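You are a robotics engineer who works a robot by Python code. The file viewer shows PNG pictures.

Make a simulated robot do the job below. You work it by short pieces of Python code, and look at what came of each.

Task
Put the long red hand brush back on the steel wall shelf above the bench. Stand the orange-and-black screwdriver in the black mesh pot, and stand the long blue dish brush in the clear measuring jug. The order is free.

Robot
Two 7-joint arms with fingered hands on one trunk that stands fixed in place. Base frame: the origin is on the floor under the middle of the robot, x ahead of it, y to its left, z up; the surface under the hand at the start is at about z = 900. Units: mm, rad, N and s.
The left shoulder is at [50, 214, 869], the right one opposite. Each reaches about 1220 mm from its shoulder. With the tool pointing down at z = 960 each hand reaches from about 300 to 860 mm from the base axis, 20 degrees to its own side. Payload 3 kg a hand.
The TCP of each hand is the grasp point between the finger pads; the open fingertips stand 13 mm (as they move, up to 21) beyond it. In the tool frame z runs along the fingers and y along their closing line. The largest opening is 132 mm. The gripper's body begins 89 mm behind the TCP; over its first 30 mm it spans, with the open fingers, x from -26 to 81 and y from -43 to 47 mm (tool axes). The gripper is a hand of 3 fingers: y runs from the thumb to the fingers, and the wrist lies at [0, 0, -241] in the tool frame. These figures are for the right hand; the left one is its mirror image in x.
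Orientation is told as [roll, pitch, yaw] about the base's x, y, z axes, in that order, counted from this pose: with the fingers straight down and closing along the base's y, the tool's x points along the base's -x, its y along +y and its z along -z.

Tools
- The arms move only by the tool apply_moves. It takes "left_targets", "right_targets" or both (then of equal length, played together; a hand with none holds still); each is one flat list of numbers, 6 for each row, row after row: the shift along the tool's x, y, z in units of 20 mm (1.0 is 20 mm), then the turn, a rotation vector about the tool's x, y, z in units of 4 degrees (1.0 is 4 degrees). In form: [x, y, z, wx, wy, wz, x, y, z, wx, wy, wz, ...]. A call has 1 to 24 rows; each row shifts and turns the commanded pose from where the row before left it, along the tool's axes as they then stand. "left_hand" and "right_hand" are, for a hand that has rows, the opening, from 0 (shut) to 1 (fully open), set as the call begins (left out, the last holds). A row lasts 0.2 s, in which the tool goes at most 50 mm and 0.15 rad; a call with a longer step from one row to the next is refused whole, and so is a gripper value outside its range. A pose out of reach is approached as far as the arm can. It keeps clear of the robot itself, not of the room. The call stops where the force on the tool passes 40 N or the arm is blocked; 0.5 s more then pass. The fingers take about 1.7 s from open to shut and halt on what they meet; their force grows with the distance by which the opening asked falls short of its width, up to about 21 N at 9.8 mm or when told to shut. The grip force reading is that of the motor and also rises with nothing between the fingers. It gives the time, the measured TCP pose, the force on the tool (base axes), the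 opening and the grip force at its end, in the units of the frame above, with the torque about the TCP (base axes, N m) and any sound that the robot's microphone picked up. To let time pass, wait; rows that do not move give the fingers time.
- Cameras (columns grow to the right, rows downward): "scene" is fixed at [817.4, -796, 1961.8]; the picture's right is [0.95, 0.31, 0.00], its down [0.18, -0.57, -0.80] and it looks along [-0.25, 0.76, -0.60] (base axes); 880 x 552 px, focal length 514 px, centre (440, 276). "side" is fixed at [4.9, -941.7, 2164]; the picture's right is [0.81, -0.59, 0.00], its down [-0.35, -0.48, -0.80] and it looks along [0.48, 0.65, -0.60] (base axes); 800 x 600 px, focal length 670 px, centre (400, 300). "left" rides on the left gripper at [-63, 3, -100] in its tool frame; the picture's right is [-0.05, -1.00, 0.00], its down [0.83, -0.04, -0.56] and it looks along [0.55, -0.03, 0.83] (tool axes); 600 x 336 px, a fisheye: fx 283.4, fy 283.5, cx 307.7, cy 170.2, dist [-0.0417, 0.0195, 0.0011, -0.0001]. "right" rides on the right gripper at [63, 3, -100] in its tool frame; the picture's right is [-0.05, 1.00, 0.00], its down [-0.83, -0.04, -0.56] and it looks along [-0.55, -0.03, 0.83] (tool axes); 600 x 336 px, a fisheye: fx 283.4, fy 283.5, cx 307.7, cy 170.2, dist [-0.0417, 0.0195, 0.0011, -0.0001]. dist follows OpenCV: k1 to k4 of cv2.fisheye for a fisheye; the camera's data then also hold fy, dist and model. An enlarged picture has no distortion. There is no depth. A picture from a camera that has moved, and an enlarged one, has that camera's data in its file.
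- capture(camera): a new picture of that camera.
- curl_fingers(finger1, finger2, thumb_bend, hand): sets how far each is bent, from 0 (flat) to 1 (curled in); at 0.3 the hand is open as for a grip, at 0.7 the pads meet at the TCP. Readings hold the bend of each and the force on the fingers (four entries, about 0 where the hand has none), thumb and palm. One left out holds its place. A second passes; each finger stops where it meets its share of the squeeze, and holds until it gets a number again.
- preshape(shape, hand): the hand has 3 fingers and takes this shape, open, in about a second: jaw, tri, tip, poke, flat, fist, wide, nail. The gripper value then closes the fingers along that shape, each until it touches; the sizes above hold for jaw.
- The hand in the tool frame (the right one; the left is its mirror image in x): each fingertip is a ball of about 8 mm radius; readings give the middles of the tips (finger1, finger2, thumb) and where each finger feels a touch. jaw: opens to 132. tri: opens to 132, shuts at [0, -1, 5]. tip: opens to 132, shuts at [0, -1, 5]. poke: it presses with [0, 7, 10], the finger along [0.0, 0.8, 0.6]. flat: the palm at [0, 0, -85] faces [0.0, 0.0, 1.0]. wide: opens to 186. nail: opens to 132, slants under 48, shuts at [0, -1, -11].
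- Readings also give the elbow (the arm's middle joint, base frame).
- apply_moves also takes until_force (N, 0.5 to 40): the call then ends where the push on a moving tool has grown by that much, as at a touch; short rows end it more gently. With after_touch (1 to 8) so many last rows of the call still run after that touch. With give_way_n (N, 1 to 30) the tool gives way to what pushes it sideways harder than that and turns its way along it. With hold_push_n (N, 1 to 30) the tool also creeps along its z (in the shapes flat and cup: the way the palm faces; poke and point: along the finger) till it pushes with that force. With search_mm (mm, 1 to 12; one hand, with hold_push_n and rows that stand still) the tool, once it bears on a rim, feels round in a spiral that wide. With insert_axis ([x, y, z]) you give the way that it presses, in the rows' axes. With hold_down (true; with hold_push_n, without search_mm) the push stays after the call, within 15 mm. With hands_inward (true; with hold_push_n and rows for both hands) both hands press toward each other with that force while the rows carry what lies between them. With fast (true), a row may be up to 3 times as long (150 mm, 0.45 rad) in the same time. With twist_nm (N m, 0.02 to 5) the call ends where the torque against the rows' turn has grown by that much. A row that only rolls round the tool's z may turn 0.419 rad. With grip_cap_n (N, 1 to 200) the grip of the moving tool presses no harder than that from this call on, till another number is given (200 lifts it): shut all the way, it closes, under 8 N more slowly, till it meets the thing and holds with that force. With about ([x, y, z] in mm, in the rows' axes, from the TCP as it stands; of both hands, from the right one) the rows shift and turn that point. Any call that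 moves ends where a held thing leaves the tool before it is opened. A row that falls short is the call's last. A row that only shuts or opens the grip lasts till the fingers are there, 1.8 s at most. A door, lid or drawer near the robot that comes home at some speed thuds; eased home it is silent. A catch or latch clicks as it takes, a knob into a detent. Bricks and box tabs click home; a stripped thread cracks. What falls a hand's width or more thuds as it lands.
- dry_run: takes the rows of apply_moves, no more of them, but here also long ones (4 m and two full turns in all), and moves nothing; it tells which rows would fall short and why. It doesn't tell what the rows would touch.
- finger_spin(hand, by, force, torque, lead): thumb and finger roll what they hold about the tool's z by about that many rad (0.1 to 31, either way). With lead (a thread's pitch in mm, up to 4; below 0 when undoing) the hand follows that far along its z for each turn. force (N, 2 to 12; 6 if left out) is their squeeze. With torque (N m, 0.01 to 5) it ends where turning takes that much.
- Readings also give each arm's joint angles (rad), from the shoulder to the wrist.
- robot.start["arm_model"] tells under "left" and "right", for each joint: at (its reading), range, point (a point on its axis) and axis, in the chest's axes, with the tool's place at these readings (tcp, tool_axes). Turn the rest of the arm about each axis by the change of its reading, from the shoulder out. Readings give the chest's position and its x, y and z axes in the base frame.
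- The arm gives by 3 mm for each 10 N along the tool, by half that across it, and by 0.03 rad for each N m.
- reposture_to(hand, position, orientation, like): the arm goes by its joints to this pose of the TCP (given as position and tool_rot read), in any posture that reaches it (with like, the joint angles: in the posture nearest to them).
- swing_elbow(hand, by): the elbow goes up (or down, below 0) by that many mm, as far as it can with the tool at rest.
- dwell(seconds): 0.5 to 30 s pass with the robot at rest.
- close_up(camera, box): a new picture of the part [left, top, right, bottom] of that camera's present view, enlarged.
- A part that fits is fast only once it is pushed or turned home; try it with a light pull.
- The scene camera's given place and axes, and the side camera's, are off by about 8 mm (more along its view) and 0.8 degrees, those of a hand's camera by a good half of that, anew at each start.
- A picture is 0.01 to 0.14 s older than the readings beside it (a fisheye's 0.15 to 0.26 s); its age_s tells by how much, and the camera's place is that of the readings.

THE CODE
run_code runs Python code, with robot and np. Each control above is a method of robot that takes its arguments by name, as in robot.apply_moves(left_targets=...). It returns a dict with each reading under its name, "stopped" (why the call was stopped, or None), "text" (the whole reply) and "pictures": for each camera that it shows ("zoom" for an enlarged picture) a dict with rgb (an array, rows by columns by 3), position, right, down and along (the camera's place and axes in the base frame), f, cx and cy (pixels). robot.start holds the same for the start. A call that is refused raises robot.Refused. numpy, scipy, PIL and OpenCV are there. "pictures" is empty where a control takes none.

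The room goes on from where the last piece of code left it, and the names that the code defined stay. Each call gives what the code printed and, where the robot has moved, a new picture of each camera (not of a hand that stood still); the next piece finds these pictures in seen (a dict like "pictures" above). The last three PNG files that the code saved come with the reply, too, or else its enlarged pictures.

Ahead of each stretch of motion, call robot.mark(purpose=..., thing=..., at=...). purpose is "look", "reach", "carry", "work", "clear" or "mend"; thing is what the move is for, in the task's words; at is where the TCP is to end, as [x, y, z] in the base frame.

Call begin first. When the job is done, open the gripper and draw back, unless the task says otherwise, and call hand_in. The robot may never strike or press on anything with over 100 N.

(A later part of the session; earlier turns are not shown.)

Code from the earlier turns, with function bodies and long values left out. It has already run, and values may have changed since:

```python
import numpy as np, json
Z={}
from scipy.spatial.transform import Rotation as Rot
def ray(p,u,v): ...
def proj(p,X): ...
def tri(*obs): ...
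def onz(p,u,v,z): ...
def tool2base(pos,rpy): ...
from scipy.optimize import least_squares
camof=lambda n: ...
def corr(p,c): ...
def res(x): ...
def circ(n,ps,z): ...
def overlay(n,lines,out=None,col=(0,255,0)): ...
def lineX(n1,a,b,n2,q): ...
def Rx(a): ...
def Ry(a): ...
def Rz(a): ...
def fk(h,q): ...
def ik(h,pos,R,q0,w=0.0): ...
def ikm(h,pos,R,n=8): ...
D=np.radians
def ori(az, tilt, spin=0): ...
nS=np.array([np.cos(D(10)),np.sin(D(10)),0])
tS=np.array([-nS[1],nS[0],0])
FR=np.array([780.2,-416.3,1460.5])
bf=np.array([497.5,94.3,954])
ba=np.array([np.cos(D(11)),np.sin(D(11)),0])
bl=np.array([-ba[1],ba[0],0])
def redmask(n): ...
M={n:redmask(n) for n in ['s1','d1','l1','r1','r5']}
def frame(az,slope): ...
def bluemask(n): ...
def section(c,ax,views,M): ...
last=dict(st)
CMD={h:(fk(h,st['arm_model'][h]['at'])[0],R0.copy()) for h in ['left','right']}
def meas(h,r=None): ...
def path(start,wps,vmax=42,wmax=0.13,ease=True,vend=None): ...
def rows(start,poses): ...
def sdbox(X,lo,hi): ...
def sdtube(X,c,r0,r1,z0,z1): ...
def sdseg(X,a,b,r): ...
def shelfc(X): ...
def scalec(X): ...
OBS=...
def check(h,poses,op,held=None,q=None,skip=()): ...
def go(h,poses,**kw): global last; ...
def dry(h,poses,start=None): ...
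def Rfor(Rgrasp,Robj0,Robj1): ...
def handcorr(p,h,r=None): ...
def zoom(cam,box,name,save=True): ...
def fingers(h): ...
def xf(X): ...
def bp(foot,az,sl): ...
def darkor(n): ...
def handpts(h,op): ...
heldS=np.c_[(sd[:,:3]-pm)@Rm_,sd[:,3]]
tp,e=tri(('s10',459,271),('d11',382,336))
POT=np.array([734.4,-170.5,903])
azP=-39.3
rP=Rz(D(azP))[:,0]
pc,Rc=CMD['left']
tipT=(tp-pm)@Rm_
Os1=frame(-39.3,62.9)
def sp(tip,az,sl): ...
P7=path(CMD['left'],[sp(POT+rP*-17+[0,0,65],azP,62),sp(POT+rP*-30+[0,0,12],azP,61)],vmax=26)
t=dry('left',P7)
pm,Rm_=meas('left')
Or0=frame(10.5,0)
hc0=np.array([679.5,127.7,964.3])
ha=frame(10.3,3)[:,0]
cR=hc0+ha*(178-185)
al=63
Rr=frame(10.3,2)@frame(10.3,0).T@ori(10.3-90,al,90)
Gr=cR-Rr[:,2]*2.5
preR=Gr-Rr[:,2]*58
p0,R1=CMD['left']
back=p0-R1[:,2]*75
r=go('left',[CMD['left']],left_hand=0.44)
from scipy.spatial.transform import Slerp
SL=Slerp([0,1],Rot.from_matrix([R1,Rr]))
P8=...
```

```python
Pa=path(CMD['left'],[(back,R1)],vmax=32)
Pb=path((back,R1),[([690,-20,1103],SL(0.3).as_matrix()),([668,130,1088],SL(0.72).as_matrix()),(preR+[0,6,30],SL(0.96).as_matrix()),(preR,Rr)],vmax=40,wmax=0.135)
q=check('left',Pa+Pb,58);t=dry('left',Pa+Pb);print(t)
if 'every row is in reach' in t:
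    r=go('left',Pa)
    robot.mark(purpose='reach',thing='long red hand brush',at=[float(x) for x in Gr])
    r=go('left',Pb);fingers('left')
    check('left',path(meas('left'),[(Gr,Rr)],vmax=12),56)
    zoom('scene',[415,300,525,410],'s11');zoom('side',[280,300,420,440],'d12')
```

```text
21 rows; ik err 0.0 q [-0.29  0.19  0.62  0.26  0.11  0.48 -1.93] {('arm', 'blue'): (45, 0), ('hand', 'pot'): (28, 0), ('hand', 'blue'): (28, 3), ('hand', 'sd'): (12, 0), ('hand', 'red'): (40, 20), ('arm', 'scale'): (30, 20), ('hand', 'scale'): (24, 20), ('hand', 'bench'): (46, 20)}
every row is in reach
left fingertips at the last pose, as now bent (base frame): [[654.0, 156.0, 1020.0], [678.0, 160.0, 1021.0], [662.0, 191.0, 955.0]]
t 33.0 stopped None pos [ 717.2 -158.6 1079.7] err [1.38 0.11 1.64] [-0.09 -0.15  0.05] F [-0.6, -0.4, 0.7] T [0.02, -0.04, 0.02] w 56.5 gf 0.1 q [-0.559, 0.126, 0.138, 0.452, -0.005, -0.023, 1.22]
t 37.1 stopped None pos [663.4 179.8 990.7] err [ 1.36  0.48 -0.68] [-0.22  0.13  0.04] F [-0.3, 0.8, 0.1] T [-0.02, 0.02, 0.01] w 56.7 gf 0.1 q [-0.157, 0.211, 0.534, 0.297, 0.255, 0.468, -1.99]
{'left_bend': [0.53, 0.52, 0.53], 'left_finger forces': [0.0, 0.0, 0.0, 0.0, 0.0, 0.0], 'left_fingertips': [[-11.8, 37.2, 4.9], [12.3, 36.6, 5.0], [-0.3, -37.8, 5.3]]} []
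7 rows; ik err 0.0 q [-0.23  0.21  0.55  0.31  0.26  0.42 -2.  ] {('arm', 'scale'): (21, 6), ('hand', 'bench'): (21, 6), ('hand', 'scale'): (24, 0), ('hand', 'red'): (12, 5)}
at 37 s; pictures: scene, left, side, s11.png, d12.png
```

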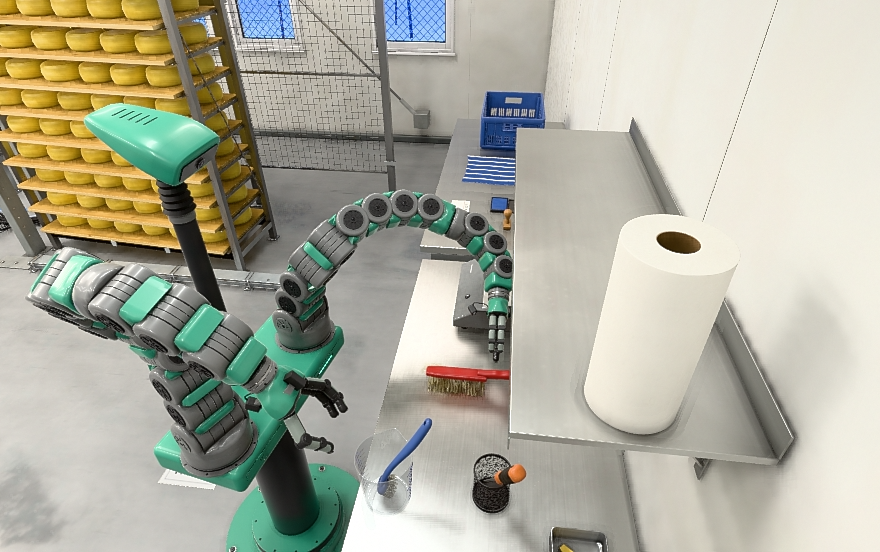

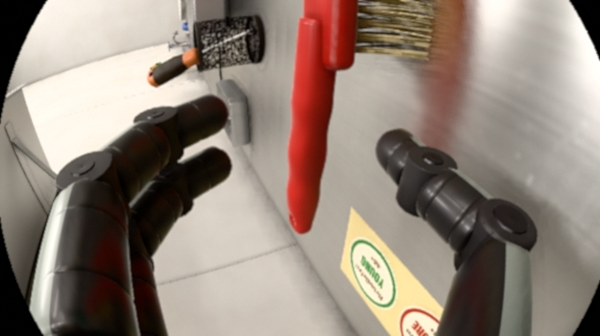

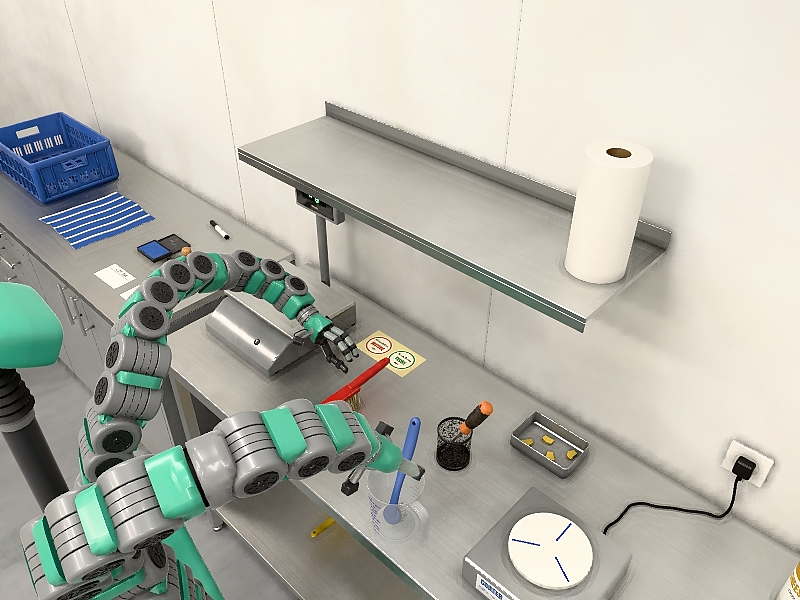

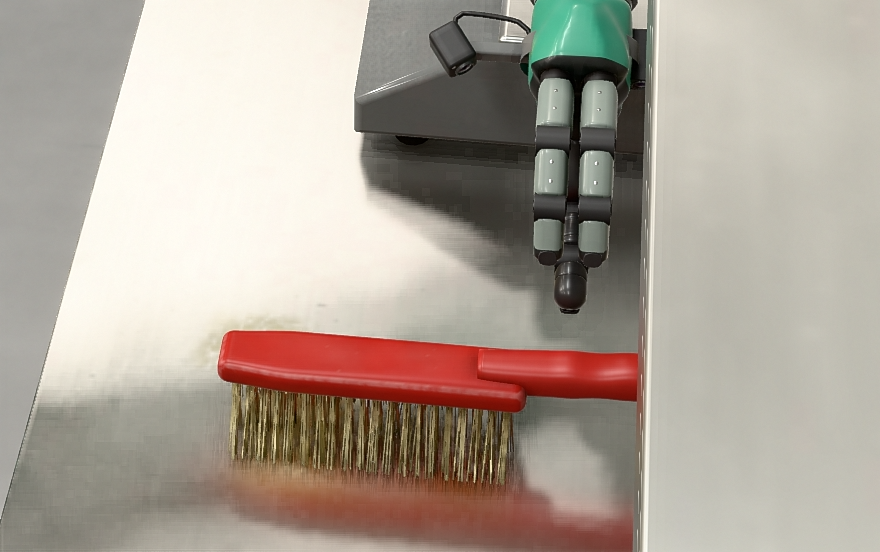

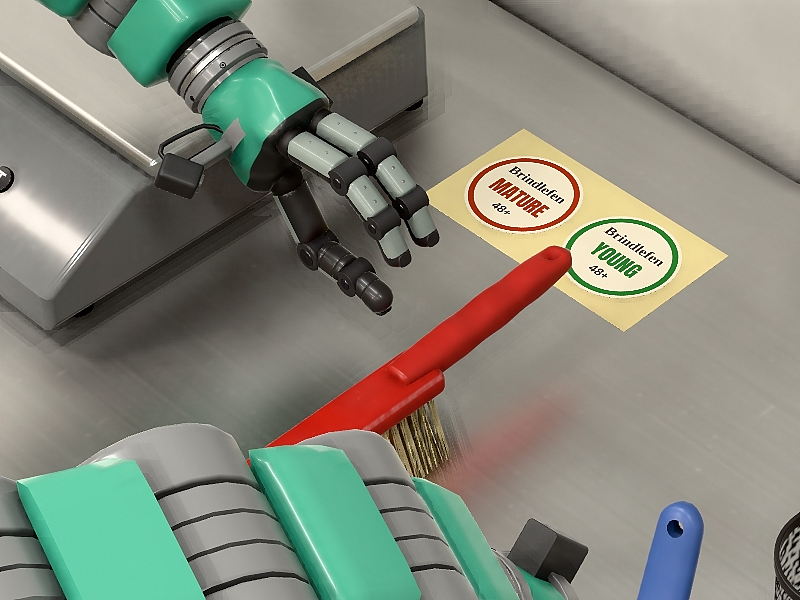

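```python
zoom('left',[230,0,450,240],'l8',False)
for n in ['s11','d12','l8']: M[n]=redmask(n)
pm,Rm_=meas('left')
for s in (166,178,190,210):
    c,w=section(hc0+ha*(s-185),ha,['s11','d12','l8'],M);print(s,c,(c-Gr)@Rr,w)
L=[[hc0+ha*(s-185)] for s in (140,160,166,178,190,270)]+[[pm+Rm_@t] for t in last['left_fingertips']]+[[Gr+Rr@t] for t in [(12,18,5),(-12,18,5),(0,-18,4)]]
overlay('l8',L);overlay('s11',L)
```

```text
166 [660.63 126.23 960.52] [-11.95  -3.54   2.15] [('s11', 47, 23.25), ('d12', 53, 23.5), ('l8', 152, 22.75)]
178 [672.44 128.21 961.35] [ 0.05 -3.11  2.11] [('s11', 47, 23.75), ('d12', 53, 24.0), ('l8', 152, 23.25)]
190 [684.2  130.53 961.95] [12.04 -3.03  1.86] [('s11', 47, 23.25), ('d12', 53, 23.0), ('l8', 152, 22.0)]
210 [703.84 133.97 963.74] [32.03 -1.99  1.48] [('s11', 47, 24.0), ('d12', 53, 23.75), ('l8', 152, 23.5)]
at 37 s; pictures: l8_o.png, s11_o.png
```

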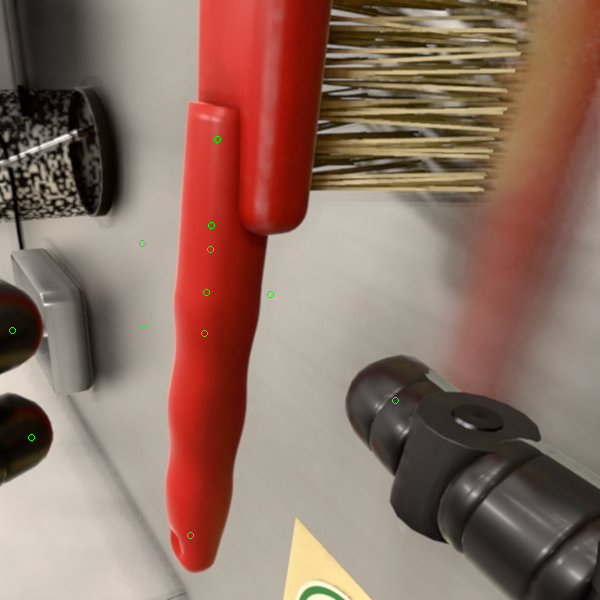

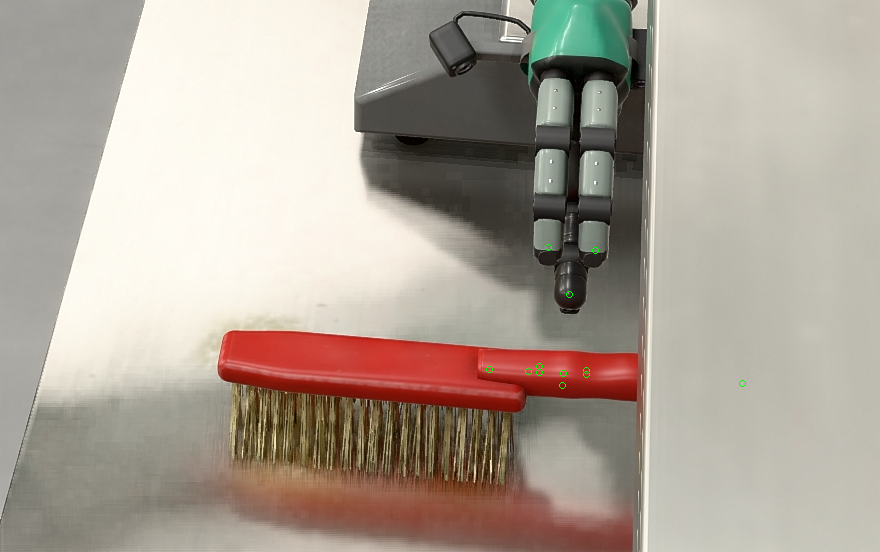

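```python
Gr=Gr+Rr@np.array([-2.0,-2.6,0.0]);print(Gr)
r=go('left',path(CMD['left'],[(Gr,Rr)],vmax=22))
if np.linalg.norm(r['left_force'])<4:
    r=go('left',[CMD['left']]*7,left_hand=0.0);fingers('left')
zoom('scene',[415,320,525,410],'s11');zoom('side',[290,320,410,430],'d12');zoom('left',[190,0,430,260],'l8')
```

```text
[670.09 129.45 962.68]
t 38.6 stopped None pos [672.4 127.8 961.4] err [ 2.31 -1.65 -1.28] [-0.22  0.13  0.04] F [-0.8, -0.8, 0.2] T [0.0, -0.04, -0.01] w 56.7 gf 0.1 q [-0.215, 0.218, 0.541, 0.319, 0.279, 0.421, -2.018]
t 41.4 stopped None pos [672.4 127.7 961.1] err [ 2.31 -1.75 -1.58] [-0.22  0.13  0.16] F [-0.1, 0.2, -0.5] T [-0.04, 0.01, 0.02] w 20.3 gf 21.3 q [-0.215, 0.218, 0.541, 0.319, 0.279, 0.421, -2.018]
{'left_bend': [0.64, 0.64, 0.64], 'left_finger forces': [8.6, 8.4, 0.0, 0.0, 18.1, 0.1], 'left_fingertips': [[-12.2, 17.1, 5.7], [12.6, 17.8, 5.3], [0.0, -16.3, 3.5]], 'left_touch': [[-11.2, 11.9, 7.2], [12.2, 13.4, 6.4], [-0.3, -10.8, 2.0]]} []
at 41 s; pictures: scene, left, side, s11.png, d12.png, l8.png
```

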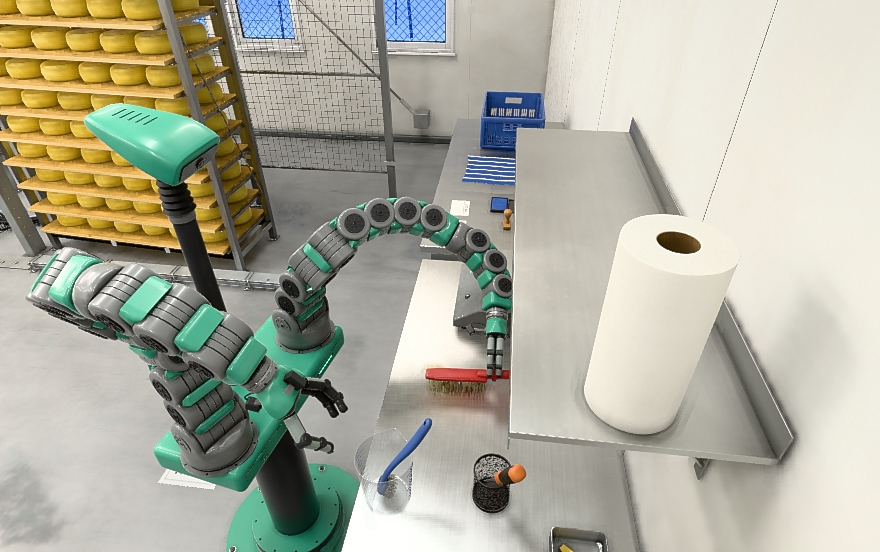

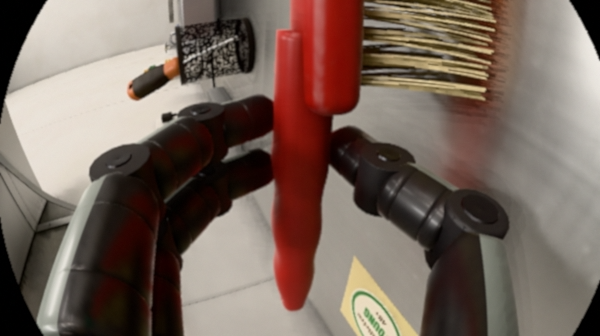

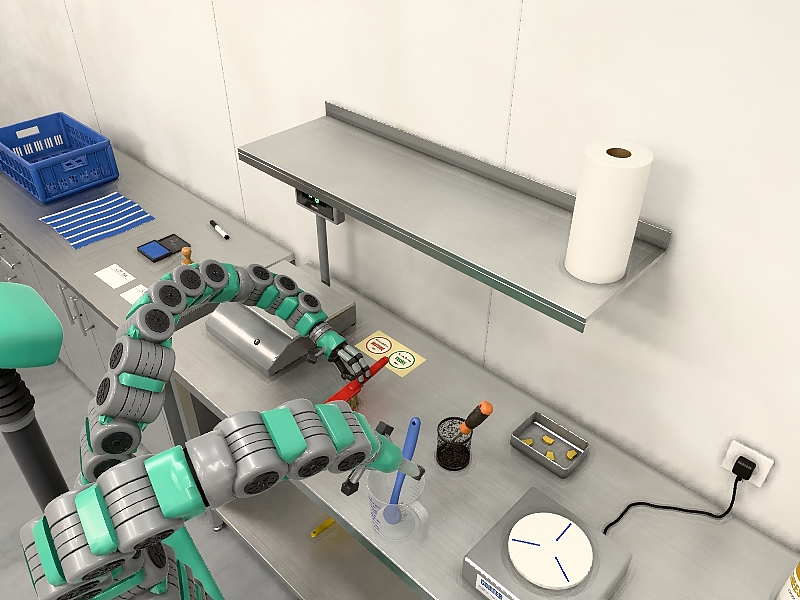

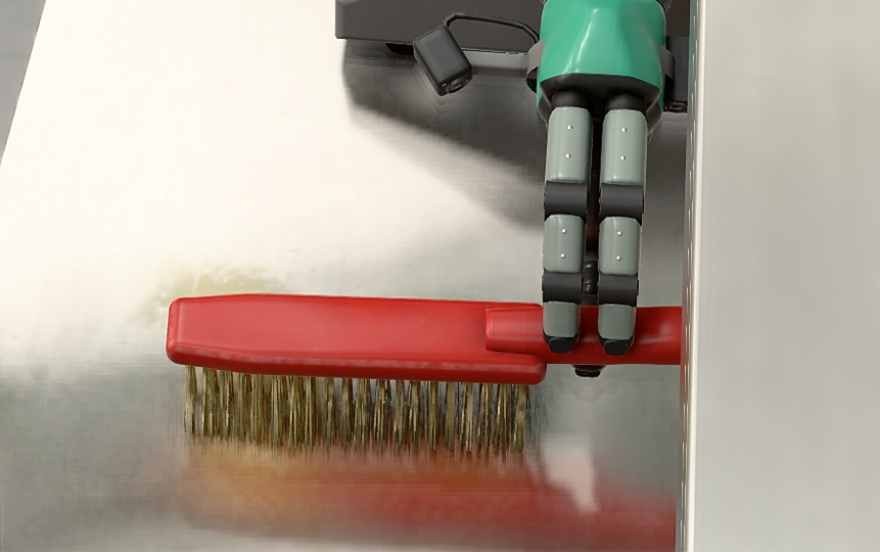

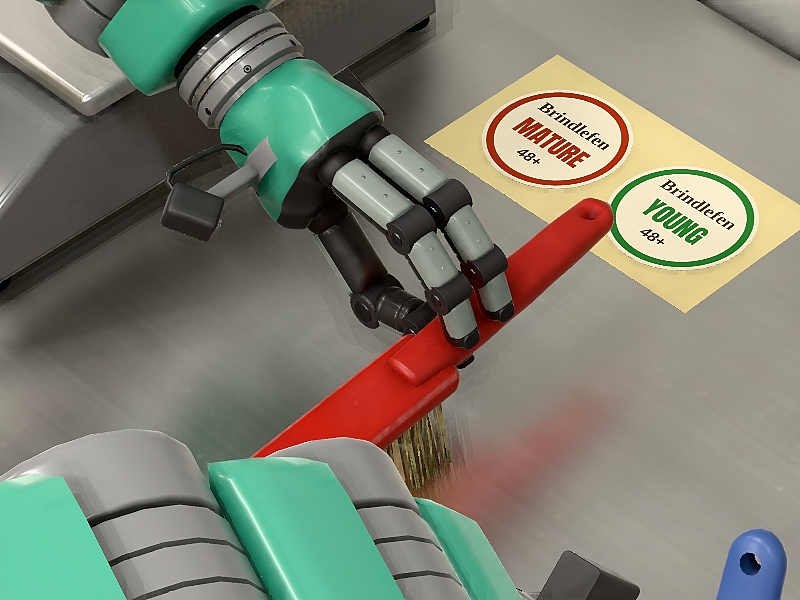

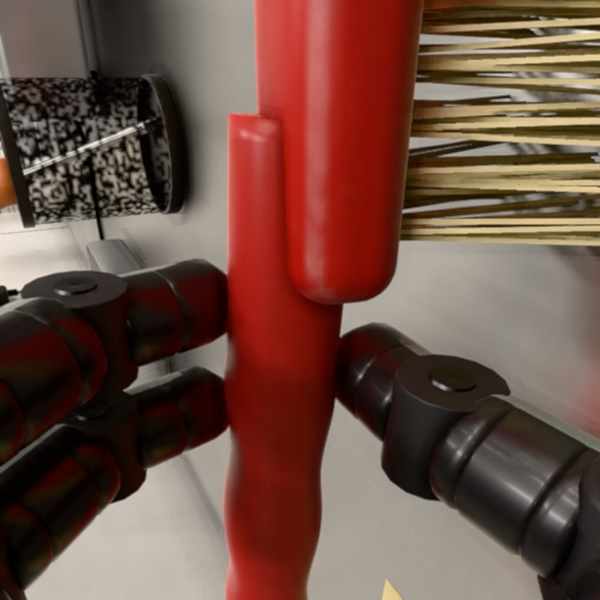

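```python
Xshelf=FR+nS*72+tS*748+[0,0,62]
robot.mark(purpose='carry',thing='long red hand brush',at=[float(x) for x in Xshelf])
r=go('left',path(CMD['left'],[(Gr+[-14,8,62],Rr)],vmax=20));fingers('left')
zoom('scene',[410,305,520,400],'s11');zoom('side',[285,310,405,420],'d12');zoom('left',[190,0,520,260],'l8')
```

```text
t 42.8 stopped None pos [ 656.9  137.2 1024.4] err [ 0.81 -0.25 -0.28] [-0.1  -0.26  0.04] F [0.3, 0.3, -1.6] T [0.1, -0.13, 0.02] w 19.0 gf 21.7 q [-0.164, 0.18, 0.511, 0.326, 0.257, 0.431, -1.918]
{'left_bend': [0.66, 0.64, 0.64], 'left_finger forces': [7.2, 10.3, 0.0, 0.1, 19.6, 0.1], 'left_fingertips': [[-12.6, 15.4, 5.3], [12.6, 17.8, 5.3], [0.0, -16.3, 3.5]], 'left_touch': [[-11.1, 9.8, 4.9], [11.6, 12.6, 4.9], [-1.2, -12.3, 2.1]]} []
at 43 s; pictures: scene, left, side, s11.png, d12.png, l8.png
```

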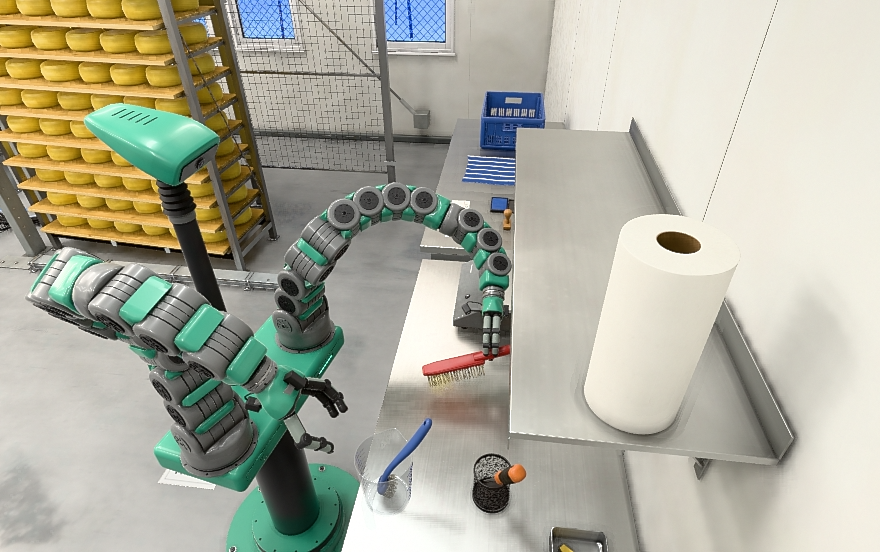

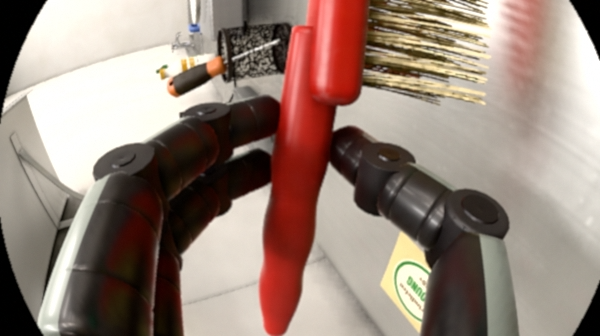

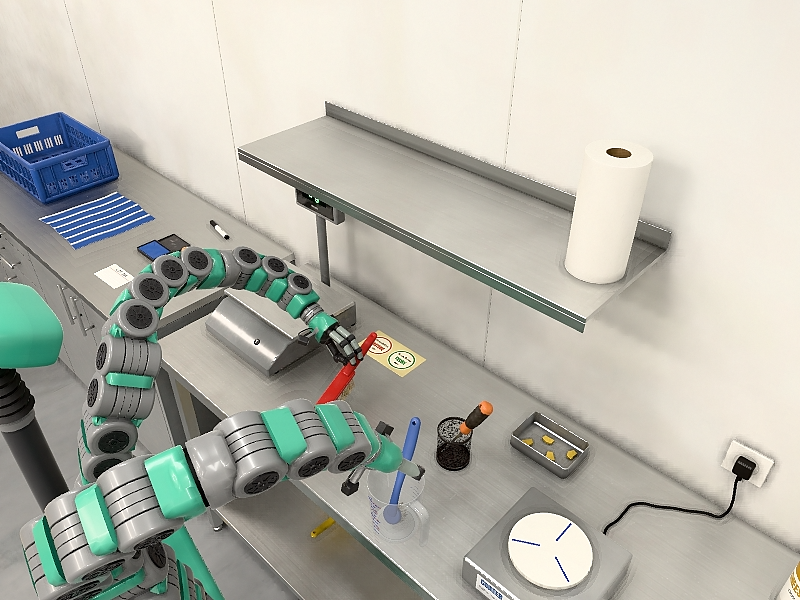

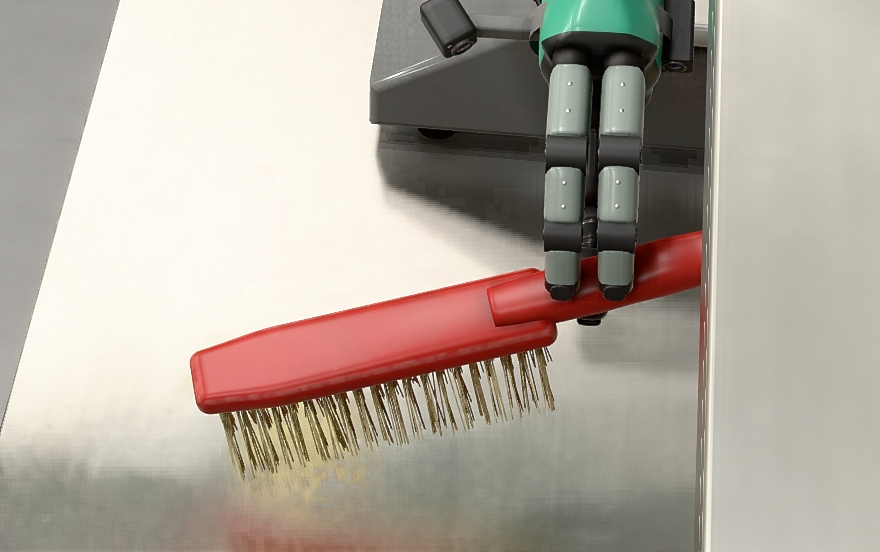

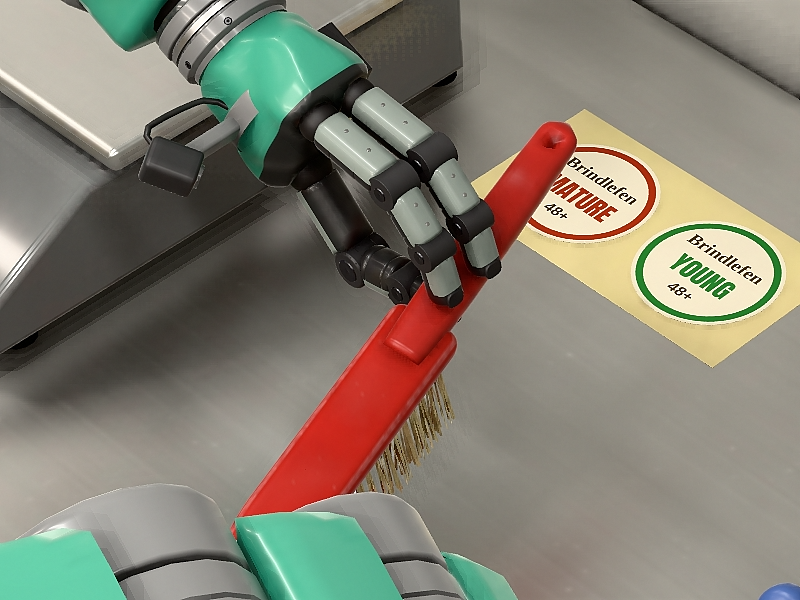

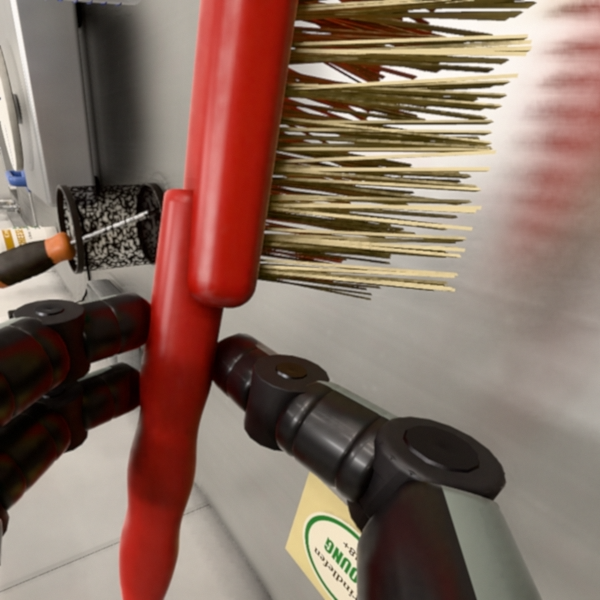

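```python
Z['lb']=handcorr(seen['left'],'left')
holeR=onz('d6',573,114,974);print(holeR)
MP={'fp':[495.7,105.6,960.5],'fm':[499.4,83.5,960.6],'sp':[629,127.7,968],'sm':[631.2,111,969],'rm':[655.5,108,962.2],'hole':holeR,'end':[771,146,967]}
def fitred(obs,x0=np.zeros(6)):
    def f(x):
        R=Rot.from_rotvec(x[3:]).as_matrix();r=[]
        for k,n,u,v in obs:
            X=cR+x[:3]+R@(np.array(MP[k])-cR);o,d=ray(n,u,v);r+=list(np.cross(X-o,d))
        return r
    s=least_squares(f,x0);R=Rot.from_rotvec(s.x[3:]).as_matrix()
    print('res',np.linalg.norm(np.array(s.fun).reshape(-1,3),axis=1))
    O=R@Or0;print('az,pitch,roll',Rot.from_matrix(O).as_euler('ZYX',degrees=True),'grasp centre',cR+s.x[:3])
    return (lambda X:cR+s.x[:3]+(np.atleast_2d(X)-cR)@R.T),O
obs=[('fp','s11',197,355),('fm','s11',205,403),('sp','s11',490,288),('sm','s11',497,322),('sp','d12',387,339),('sm','d12',421,358),('rm','s11',551,322),('rm','d12',453,337),('hole','d12',555,141),('sp','l8',178,191),('end','lb',276,334)]
T,Ored=fitred(obs)
cor=np.array([bf+ba*s+bl*l+[0,0,-54] for s,l in [(3,-23),(3,23),(156,23),(156,-23)]])
print(T(cor))
box=[list(T(cor))+[T(cor)[0]]]+[[T(v)[0]] for v in MP.values()]
overlay('s11',box);overlay('l8',box)
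```

```text
[758.64 144.39 974.  ]
res [1.23 1.09 1.55 0.04 1.1  2.5  2.57 1.4  2.83 4.38 3.76]
az,pitch,roll [ 23.99 -13.24  35.84] grasp centre [ 657.01  135.5  1026.83]
[[507.38  89.76 923.43]
 [486.23 121.17 949.55]
 [621.69 182.64 985.34]
 [642.84 151.23 959.21]]
at 43 s; pictures: s11_o.png, l8_o.png
```

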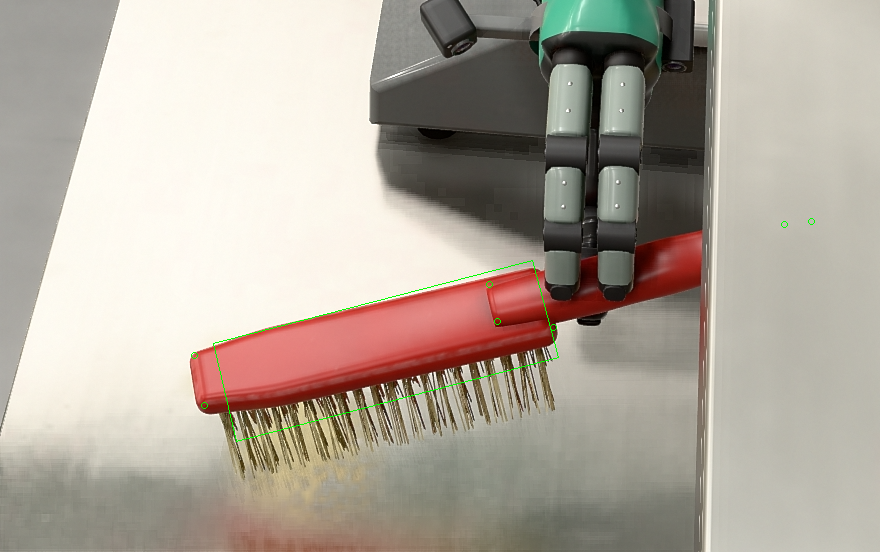

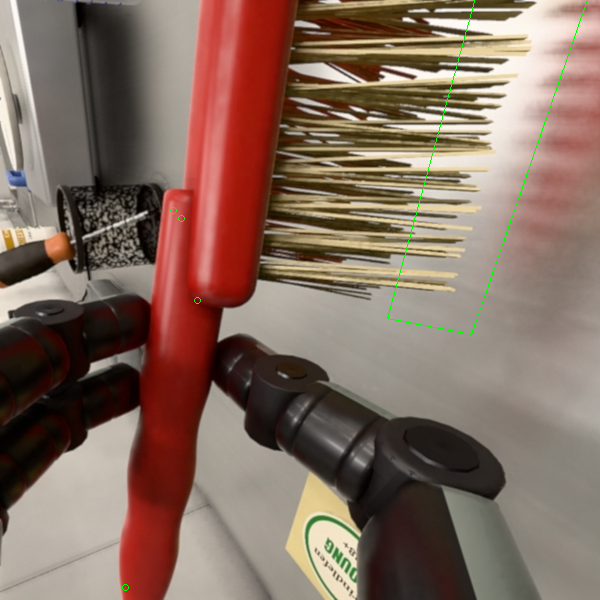

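```python
MP.update({'bfm':[509,72,900],'brm':[651.5,99,900],'brp':[643.3,145,900]})
obs2=obs+[('bfm','s11',240,478),('brm','s11',553,410),('brm','d12',453,418),('brm','l8',372,296),('brp','l8',456,290)]
T,Ored=fitred(obs2)
print(T(cor))
box=[list(T(cor))+[T(cor)[0]]]+[[T(v)[0]] for v in MP.values()]
overlay('s11',box);overlay('l8',box);overlay('d12',box)
pm,Rm_=meas('left');print('brush axes in tool',(Rm_.T@Ored).T)
```

```text
res [2.21 2.08 0.75 0.91 0.63 2.27 3.43 0.71 3.6  4.19 6.56 2.43 3.9  5.21 8.05 4.08]
az,pitch,roll [ 24.23 -11.83  19.96] grasp centre [ 657.11  134.5  1025.09]
[[513.51  70.45 922.87]
 [492.48 108.39 938.15]
 [628.43 170.95 969.95]
 [649.47 133.   954.67]]
brush axes in tool [[ 0.96  0.04 -0.29]
 [-0.28 -0.1  -0.96]
 [-0.07  0.99 -0.08]]
at 43 s; pictures: s11_o.png, l8_o.png, d12_o.png
```

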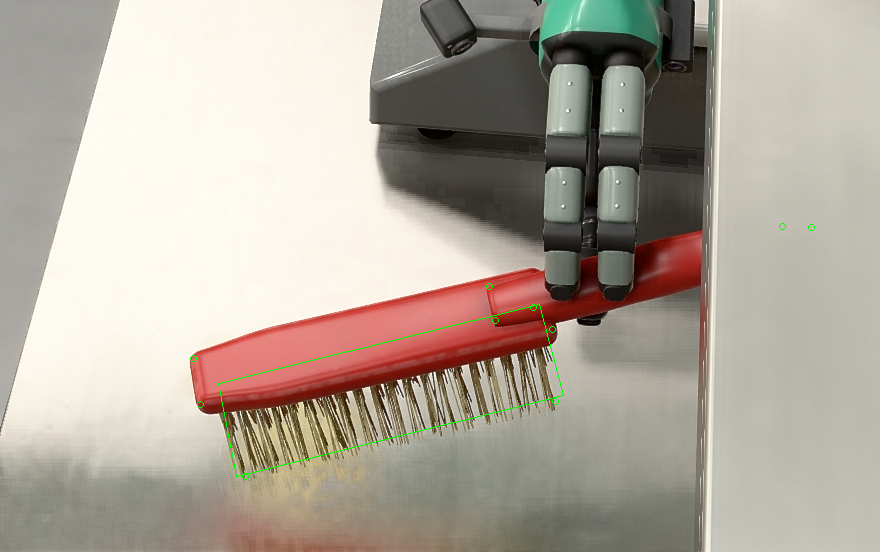

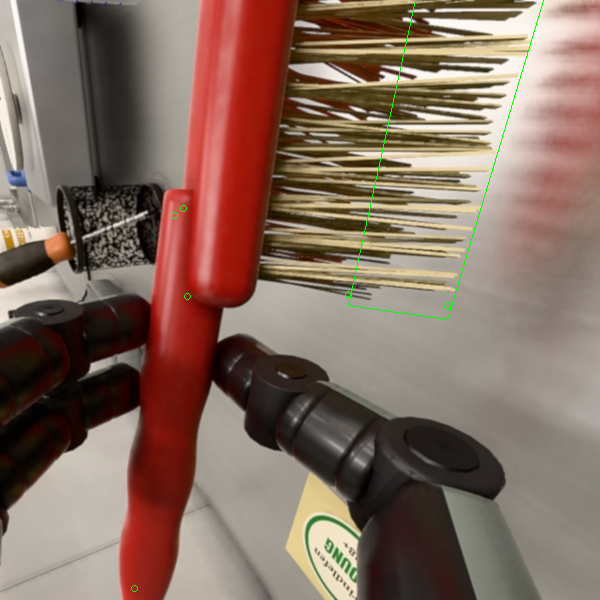

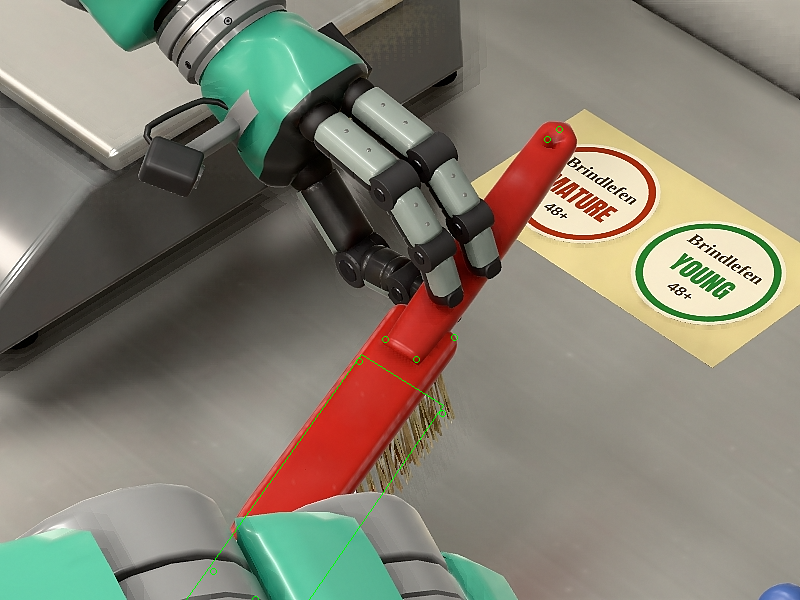

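```python
X,e=tri(('l8',442,446),('d12',350,267));kn=(X-pm)@Rm_;print('knuckle hub',kn,e)
o,d=ray('d12',350,267);print('hub radius ~',20/Z['d12']['f']*((X-o)@Z['d12']['along']))
RP=np.array([[*(bf+ba*s+bl*l+[0,0,z]),r] for s,l,z,r in [(3,-23,-53,1),(3,23,-53,1),(80,-23,-53,1),(80,23,-53,1),(156,23,-53,1),(156,-23,-53,1),(15,0,0,17),(80,0,0,18),(145,0,0,18),(200,-1,9,12),(240,-1,11,12),(272,-1,13,11)]])
heldR=np.c_[(T(RP[:,:3])-pm)@Rm_,RP[:,3]];OT=Rm_.T@Ored
def rt(az,al,sp=0): return ori(az,al,90+sp)
Rfin=rt(-5,80,-2.5);print('brush on shelf az,pitch,roll',Rot.from_matrix(Rfin@OT).as_euler('ZYX',degrees=True))
Xs=FR+nS*115+tS*700;Xs[2]=1460.5-((heldR[:6,:3]@Rfin.T)[:,2]).min();print(Xs)
W=[([640,150,1110],rt(-74,78,-2)),([612,190,1250],rt(-48,81,-2.5)),([598,240,1400],rt(-18,80,-2.5)),([596,270,1520],rt(-6,79,-2.5)),([640,285,1575],Rfin),(Xs+[-25,0,48],Rfin),(Xs+[0,0,22],Rfin)]
P9=path(CMD['left'],W,vmax=36,wmax=0.11)
q=np.array(last['left_joint angles'])
for p,R in P9:
    q,e=ik('left',p,R,q,0.5);Xh=p+heldR[:,:3]@R.T;H=handpts('left',20)
    print(p.round(0),round(e,1),q,'held-shelf %.0f hand-shelf %.0f'%((OBS['shelf'](Xh)-heldR[:,3]).min(),(OBS['shelf'](p+H[:,:3]@R.T)-H[:,3]).min()))
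check('left',P9,20,heldR,skip=('red',))
print(len(P9));print(dry('left',P9[:24]))
```

```text
knuckle hub [ -9.02 -48.71 -43.77] [1.99 1.99]
hub radius ~ 9.46634762545192
brush on shelf az,pitch,roll [101.32  -2.94   4.75]
[ 771.9   293.03 1532.51]
[ 654.  139. 1036.] 0.0 [-0.16  0.18  0.52  0.33  0.28  0.44 -1.91] held-shelf 352 hand-shelf 282
[ 649.  142. 1062.] 0.0 [-0.14  0.17  0.55  0.34  0.32  0.44 -1.9 ] held-shelf 330 hand-shelf 271
[ 643.  147. 1094.] 0.0 [-0.11  0.15  0.57  0.35  0.34  0.44 -1.88] held-shelf 303 hand-shelf 254
[ 636.  154. 1127.] 0.0 [-0.07  0.13  0.58  0.36  0.35  0.42 -1.82] held-shelf 272 hand-shelf 228
[ 629.  162. 1160.] 0.0 [-0.    0.09  0.58  0.4   0.35  0.38 -1.76] held-shelf 240 hand-shelf 198
[ 623.  171. 1190.] 0.0 [ 0.07  0.06  0.58  0.43  0.35  0.33 -1.71] held-shelf 210 hand-shelf 172
[ 617.  180. 1217.] 0.0 [ 0.13  0.03  0.57  0.46  0.36  0.28 -1.66] held-shelf 183 hand-shelf 149
[ 613.  189. 1246.] 0.0 [ 0.17  0.    0.55  0.48  0.39  0.24 -1.59] held-shelf 154 hand-shelf 126
[ 609.  198. 1276.] 0.0 [ 0.19 -0.02  0.52  0.49  0.42  0.2  -1.52] held-shelf 124 hand-shelf 104
[ 605.  208. 1304.] 0.0 [ 0.2  -0.05  0.48  0.5   0.46  0.17 -1.44] held-shelf 97 hand-shelf 88
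[ 602.  218. 1332.] 0.0 [ 0.2  -0.07  0.43  0.5   0.5   0.14 -1.35] held-shelf 73 hand-shelf 71
[ 600.  228. 1361.] 0.0 [ 0.18 -0.09  0.36  0.5   0.55  0.12 -1.24] held-shelf 50 hand-shelf 57
[ 598.  238. 1395.] 0.0 [ 0.17 -0.1   0.27  0.48  0.6   0.11 -1.1 ] held-shelf 37 hand-shelf 45
[ 597.  248. 1428.] 0.0 [ 0.18 -0.1   0.19  0.46  0.63  0.13 -0.97] held-shelf 40 hand-shelf 44
[ 597.  256. 1462.] 0.0 [ 0.21 -0.09  0.11  0.43  0.64  0.15 -0.82] held-shelf 47 hand-shelf 47
[ 596.  264. 1496.] 0.0 [ 0.25 -0.08  0.05  0.4   0.64  0.19 -0.69] held-shelf 45 hand-shelf 56
[ 598.  273. 1530.] 0.0 [ 0.3  -0.07  0.03  0.36  0.62  0.22 -0.6 ] held-shelf 39 hand-shelf 69
[ 616.  280. 1559.] 0.0 [ 0.32 -0.04  0.01  0.32  0.61  0.25 -0.54] held-shelf 31 hand-shelf 81
[ 645.  286. 1576.] 0.0 [ 0.34 -0.01  0.    0.28  0.61  0.26 -0.49] held-shelf 42 hand-shelf 82
[ 679.  289. 1578.] 0.0 [ 0.34  0.02 -0.01  0.24  0.6   0.27 -0.46] held-shelf 44 hand-shelf 70
[ 714.  292. 1580.] 0.0 [ 0.35  0.06 -0.02  0.21  0.6   0.28 -0.42] held-shelf 46 hand-shelf 66
[ 749.  293. 1580.] 0.0 [ 0.36  0.09 -0.03  0.17  0.58  0.29 -0.36] held-shelf 46 hand-shelf 66
[ 766.  293. 1563.] 0.0 [ 0.35  0.1  -0.03  0.18  0.59  0.27 -0.39] held-shelf 29 hand-shelf 49
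[ 772.  293. 1555.] 0.0 [ 0.34  0.1  -0.03  0.19  0.6   0.26 -0.41] held-shelf 20 hand-shelf 40
24 rows; ik err 0.0 q [ 0.34  0.1  -0.03  0.19  0.6   0.26 -0.41] {('held', 'bench'): (38, 0), ('hand', 'shelf'): (40, 23), ('held', 'shelf'): (20, 23)}
24
every row is in reach
left fingertips at the last pose, as now bent (base frame): [[779.0, 283.0, 1567.0], [782.0, 307.0, 1569.0], [773.0, 294.0, 1535.0]]
at 43 s; pictures: scene, side
```

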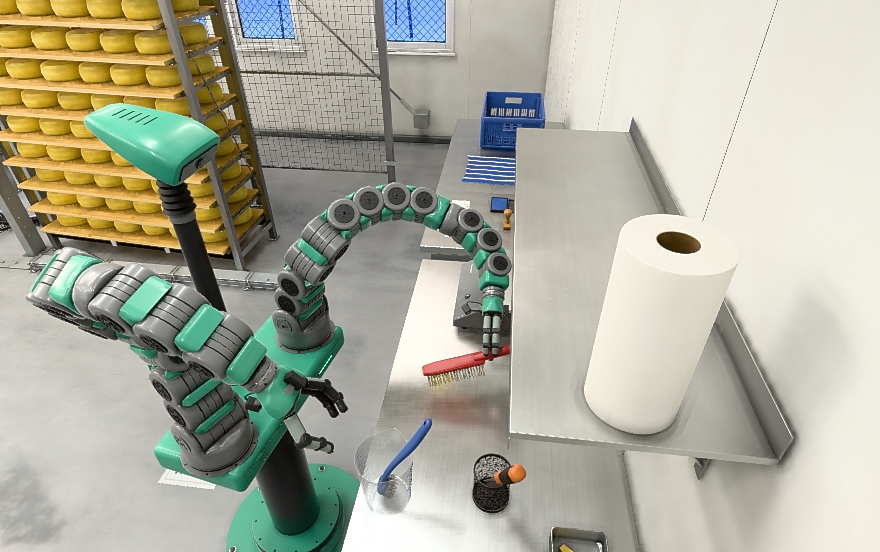

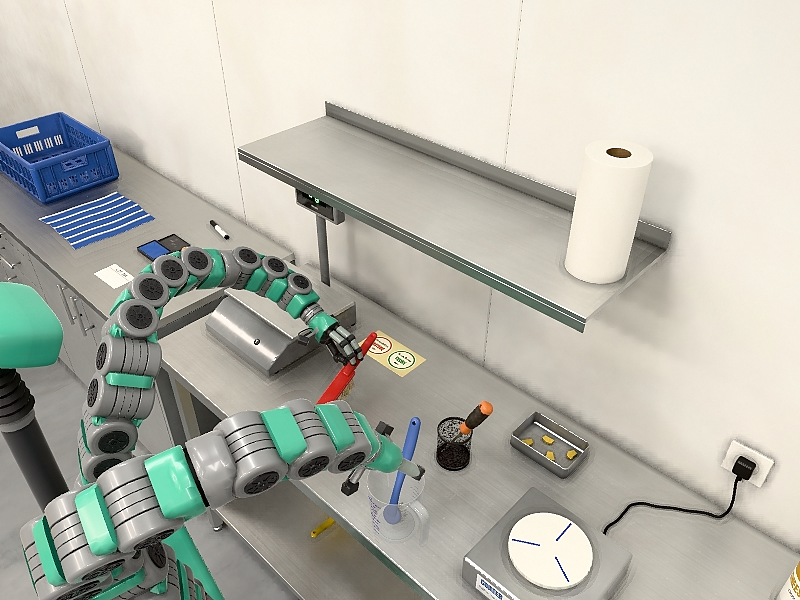

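```python
for s_ in (-5.5,-2.5,0.5): print(s_,Rot.from_matrix(rt(-5,80,s_)@OT).as_euler('ZYX',degrees=True))
sp_=min(np.arange(-8,4,0.25),key=lambda s_:abs(Rot.from_matrix(rt(-5,80,s_)@OT).as_euler('ZYX',degrees=True)[1]));print(sp_)
Rfin=rt(-5,80,sp_)
Xs=FR+nS*115+tS*700;Xs[2]=1460.5-((heldR[:6,:3]@Rfin.T)[:,2]).min();print(Xs)
W1=[([638,150,1110],rt(-74,79,sp_)),([596,205,1290],rt(-36,82,sp_))]
P9=path(CMD['left'],W1,vmax=34,wmax=0.10)
check('left',P9,20,heldR,skip=('red',));t=dry('left',P9);print(t)
lb0=seen['left']['rgb'].copy()
if 'every row is in reach' in t:
    robot.mark(purpose='carry',thing='long red hand brush',at=[float(x) for x in Xs])
    r=go('left',P9);fingers('left')
    pm,Rm_=meas('left')
    c=proj('scene0',pm);zoom('scene',[int(c[0])-70,int(c[1])-40,int(c[0])+60,int(c[1])+70],'s11',False)
    c=proj('side0',pm);zoom('side',[int(c[0])-70,int(c[1])-50,int(c[0])+70,int(c[1])+90],'d12',False)
    Xh=pm+heldR[:,:3]@Rm_.T;bx=[[Xh[i] for i in (0,1,4,5,0)]]+[[x] for x in Xh[6:]]
    overlay('s11',bx);overlay('d12',bx)
```

```text
-5.5 [101.82  -0.11   5.59]
-2.5 [101.32  -2.94   4.75]
0.5 [100.86  -5.78   3.93]
-5.5
[ 771.9   293.03 1524.2 ]
13 rows; ik err 0.0 q [ 0.26 -0.05  0.52  0.52  0.46  0.14 -1.46] {('held', 'bench'): (36, 0)}
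every row is in reach
left fingertips at the last pose, as now bent (base frame): [[597.0, 193.0, 1304.0], [611.0, 213.0, 1304.0], [596.0, 204.0, 1271.0]]
t 45.7 stopped None pos [ 595.4  207.1 1289.7] err [-0.6  2.1 -0.3] [-0.33  0.13  0.05] F [-0.2, -0.4, -2.0] T [0.17, -0.07, 0.01] w 18.9 gf 20.9 q [0.276, -0.047, 0.501, 0.527, 0.567, 0.15, -1.536]
{'left_bend': [0.66, 0.64, 0.64], 'left_finger forces': [7.4, 10.7, 0.1, 0.1, 20.2, 0.0], 'left_fingertips': [[-12.6, 15.4, 5.3], [12.6, 17.8, 5.3], [-0.1, -18.9, 3.4]], 'left_touch': [[-11.0, 9.4, 5.3], [11.8, 13.7, 5.1], [-1.2, -12.0, 3.1]]} []
at 46 s; pictures: scene, left, side, s11_o.png, d12_o.png
```

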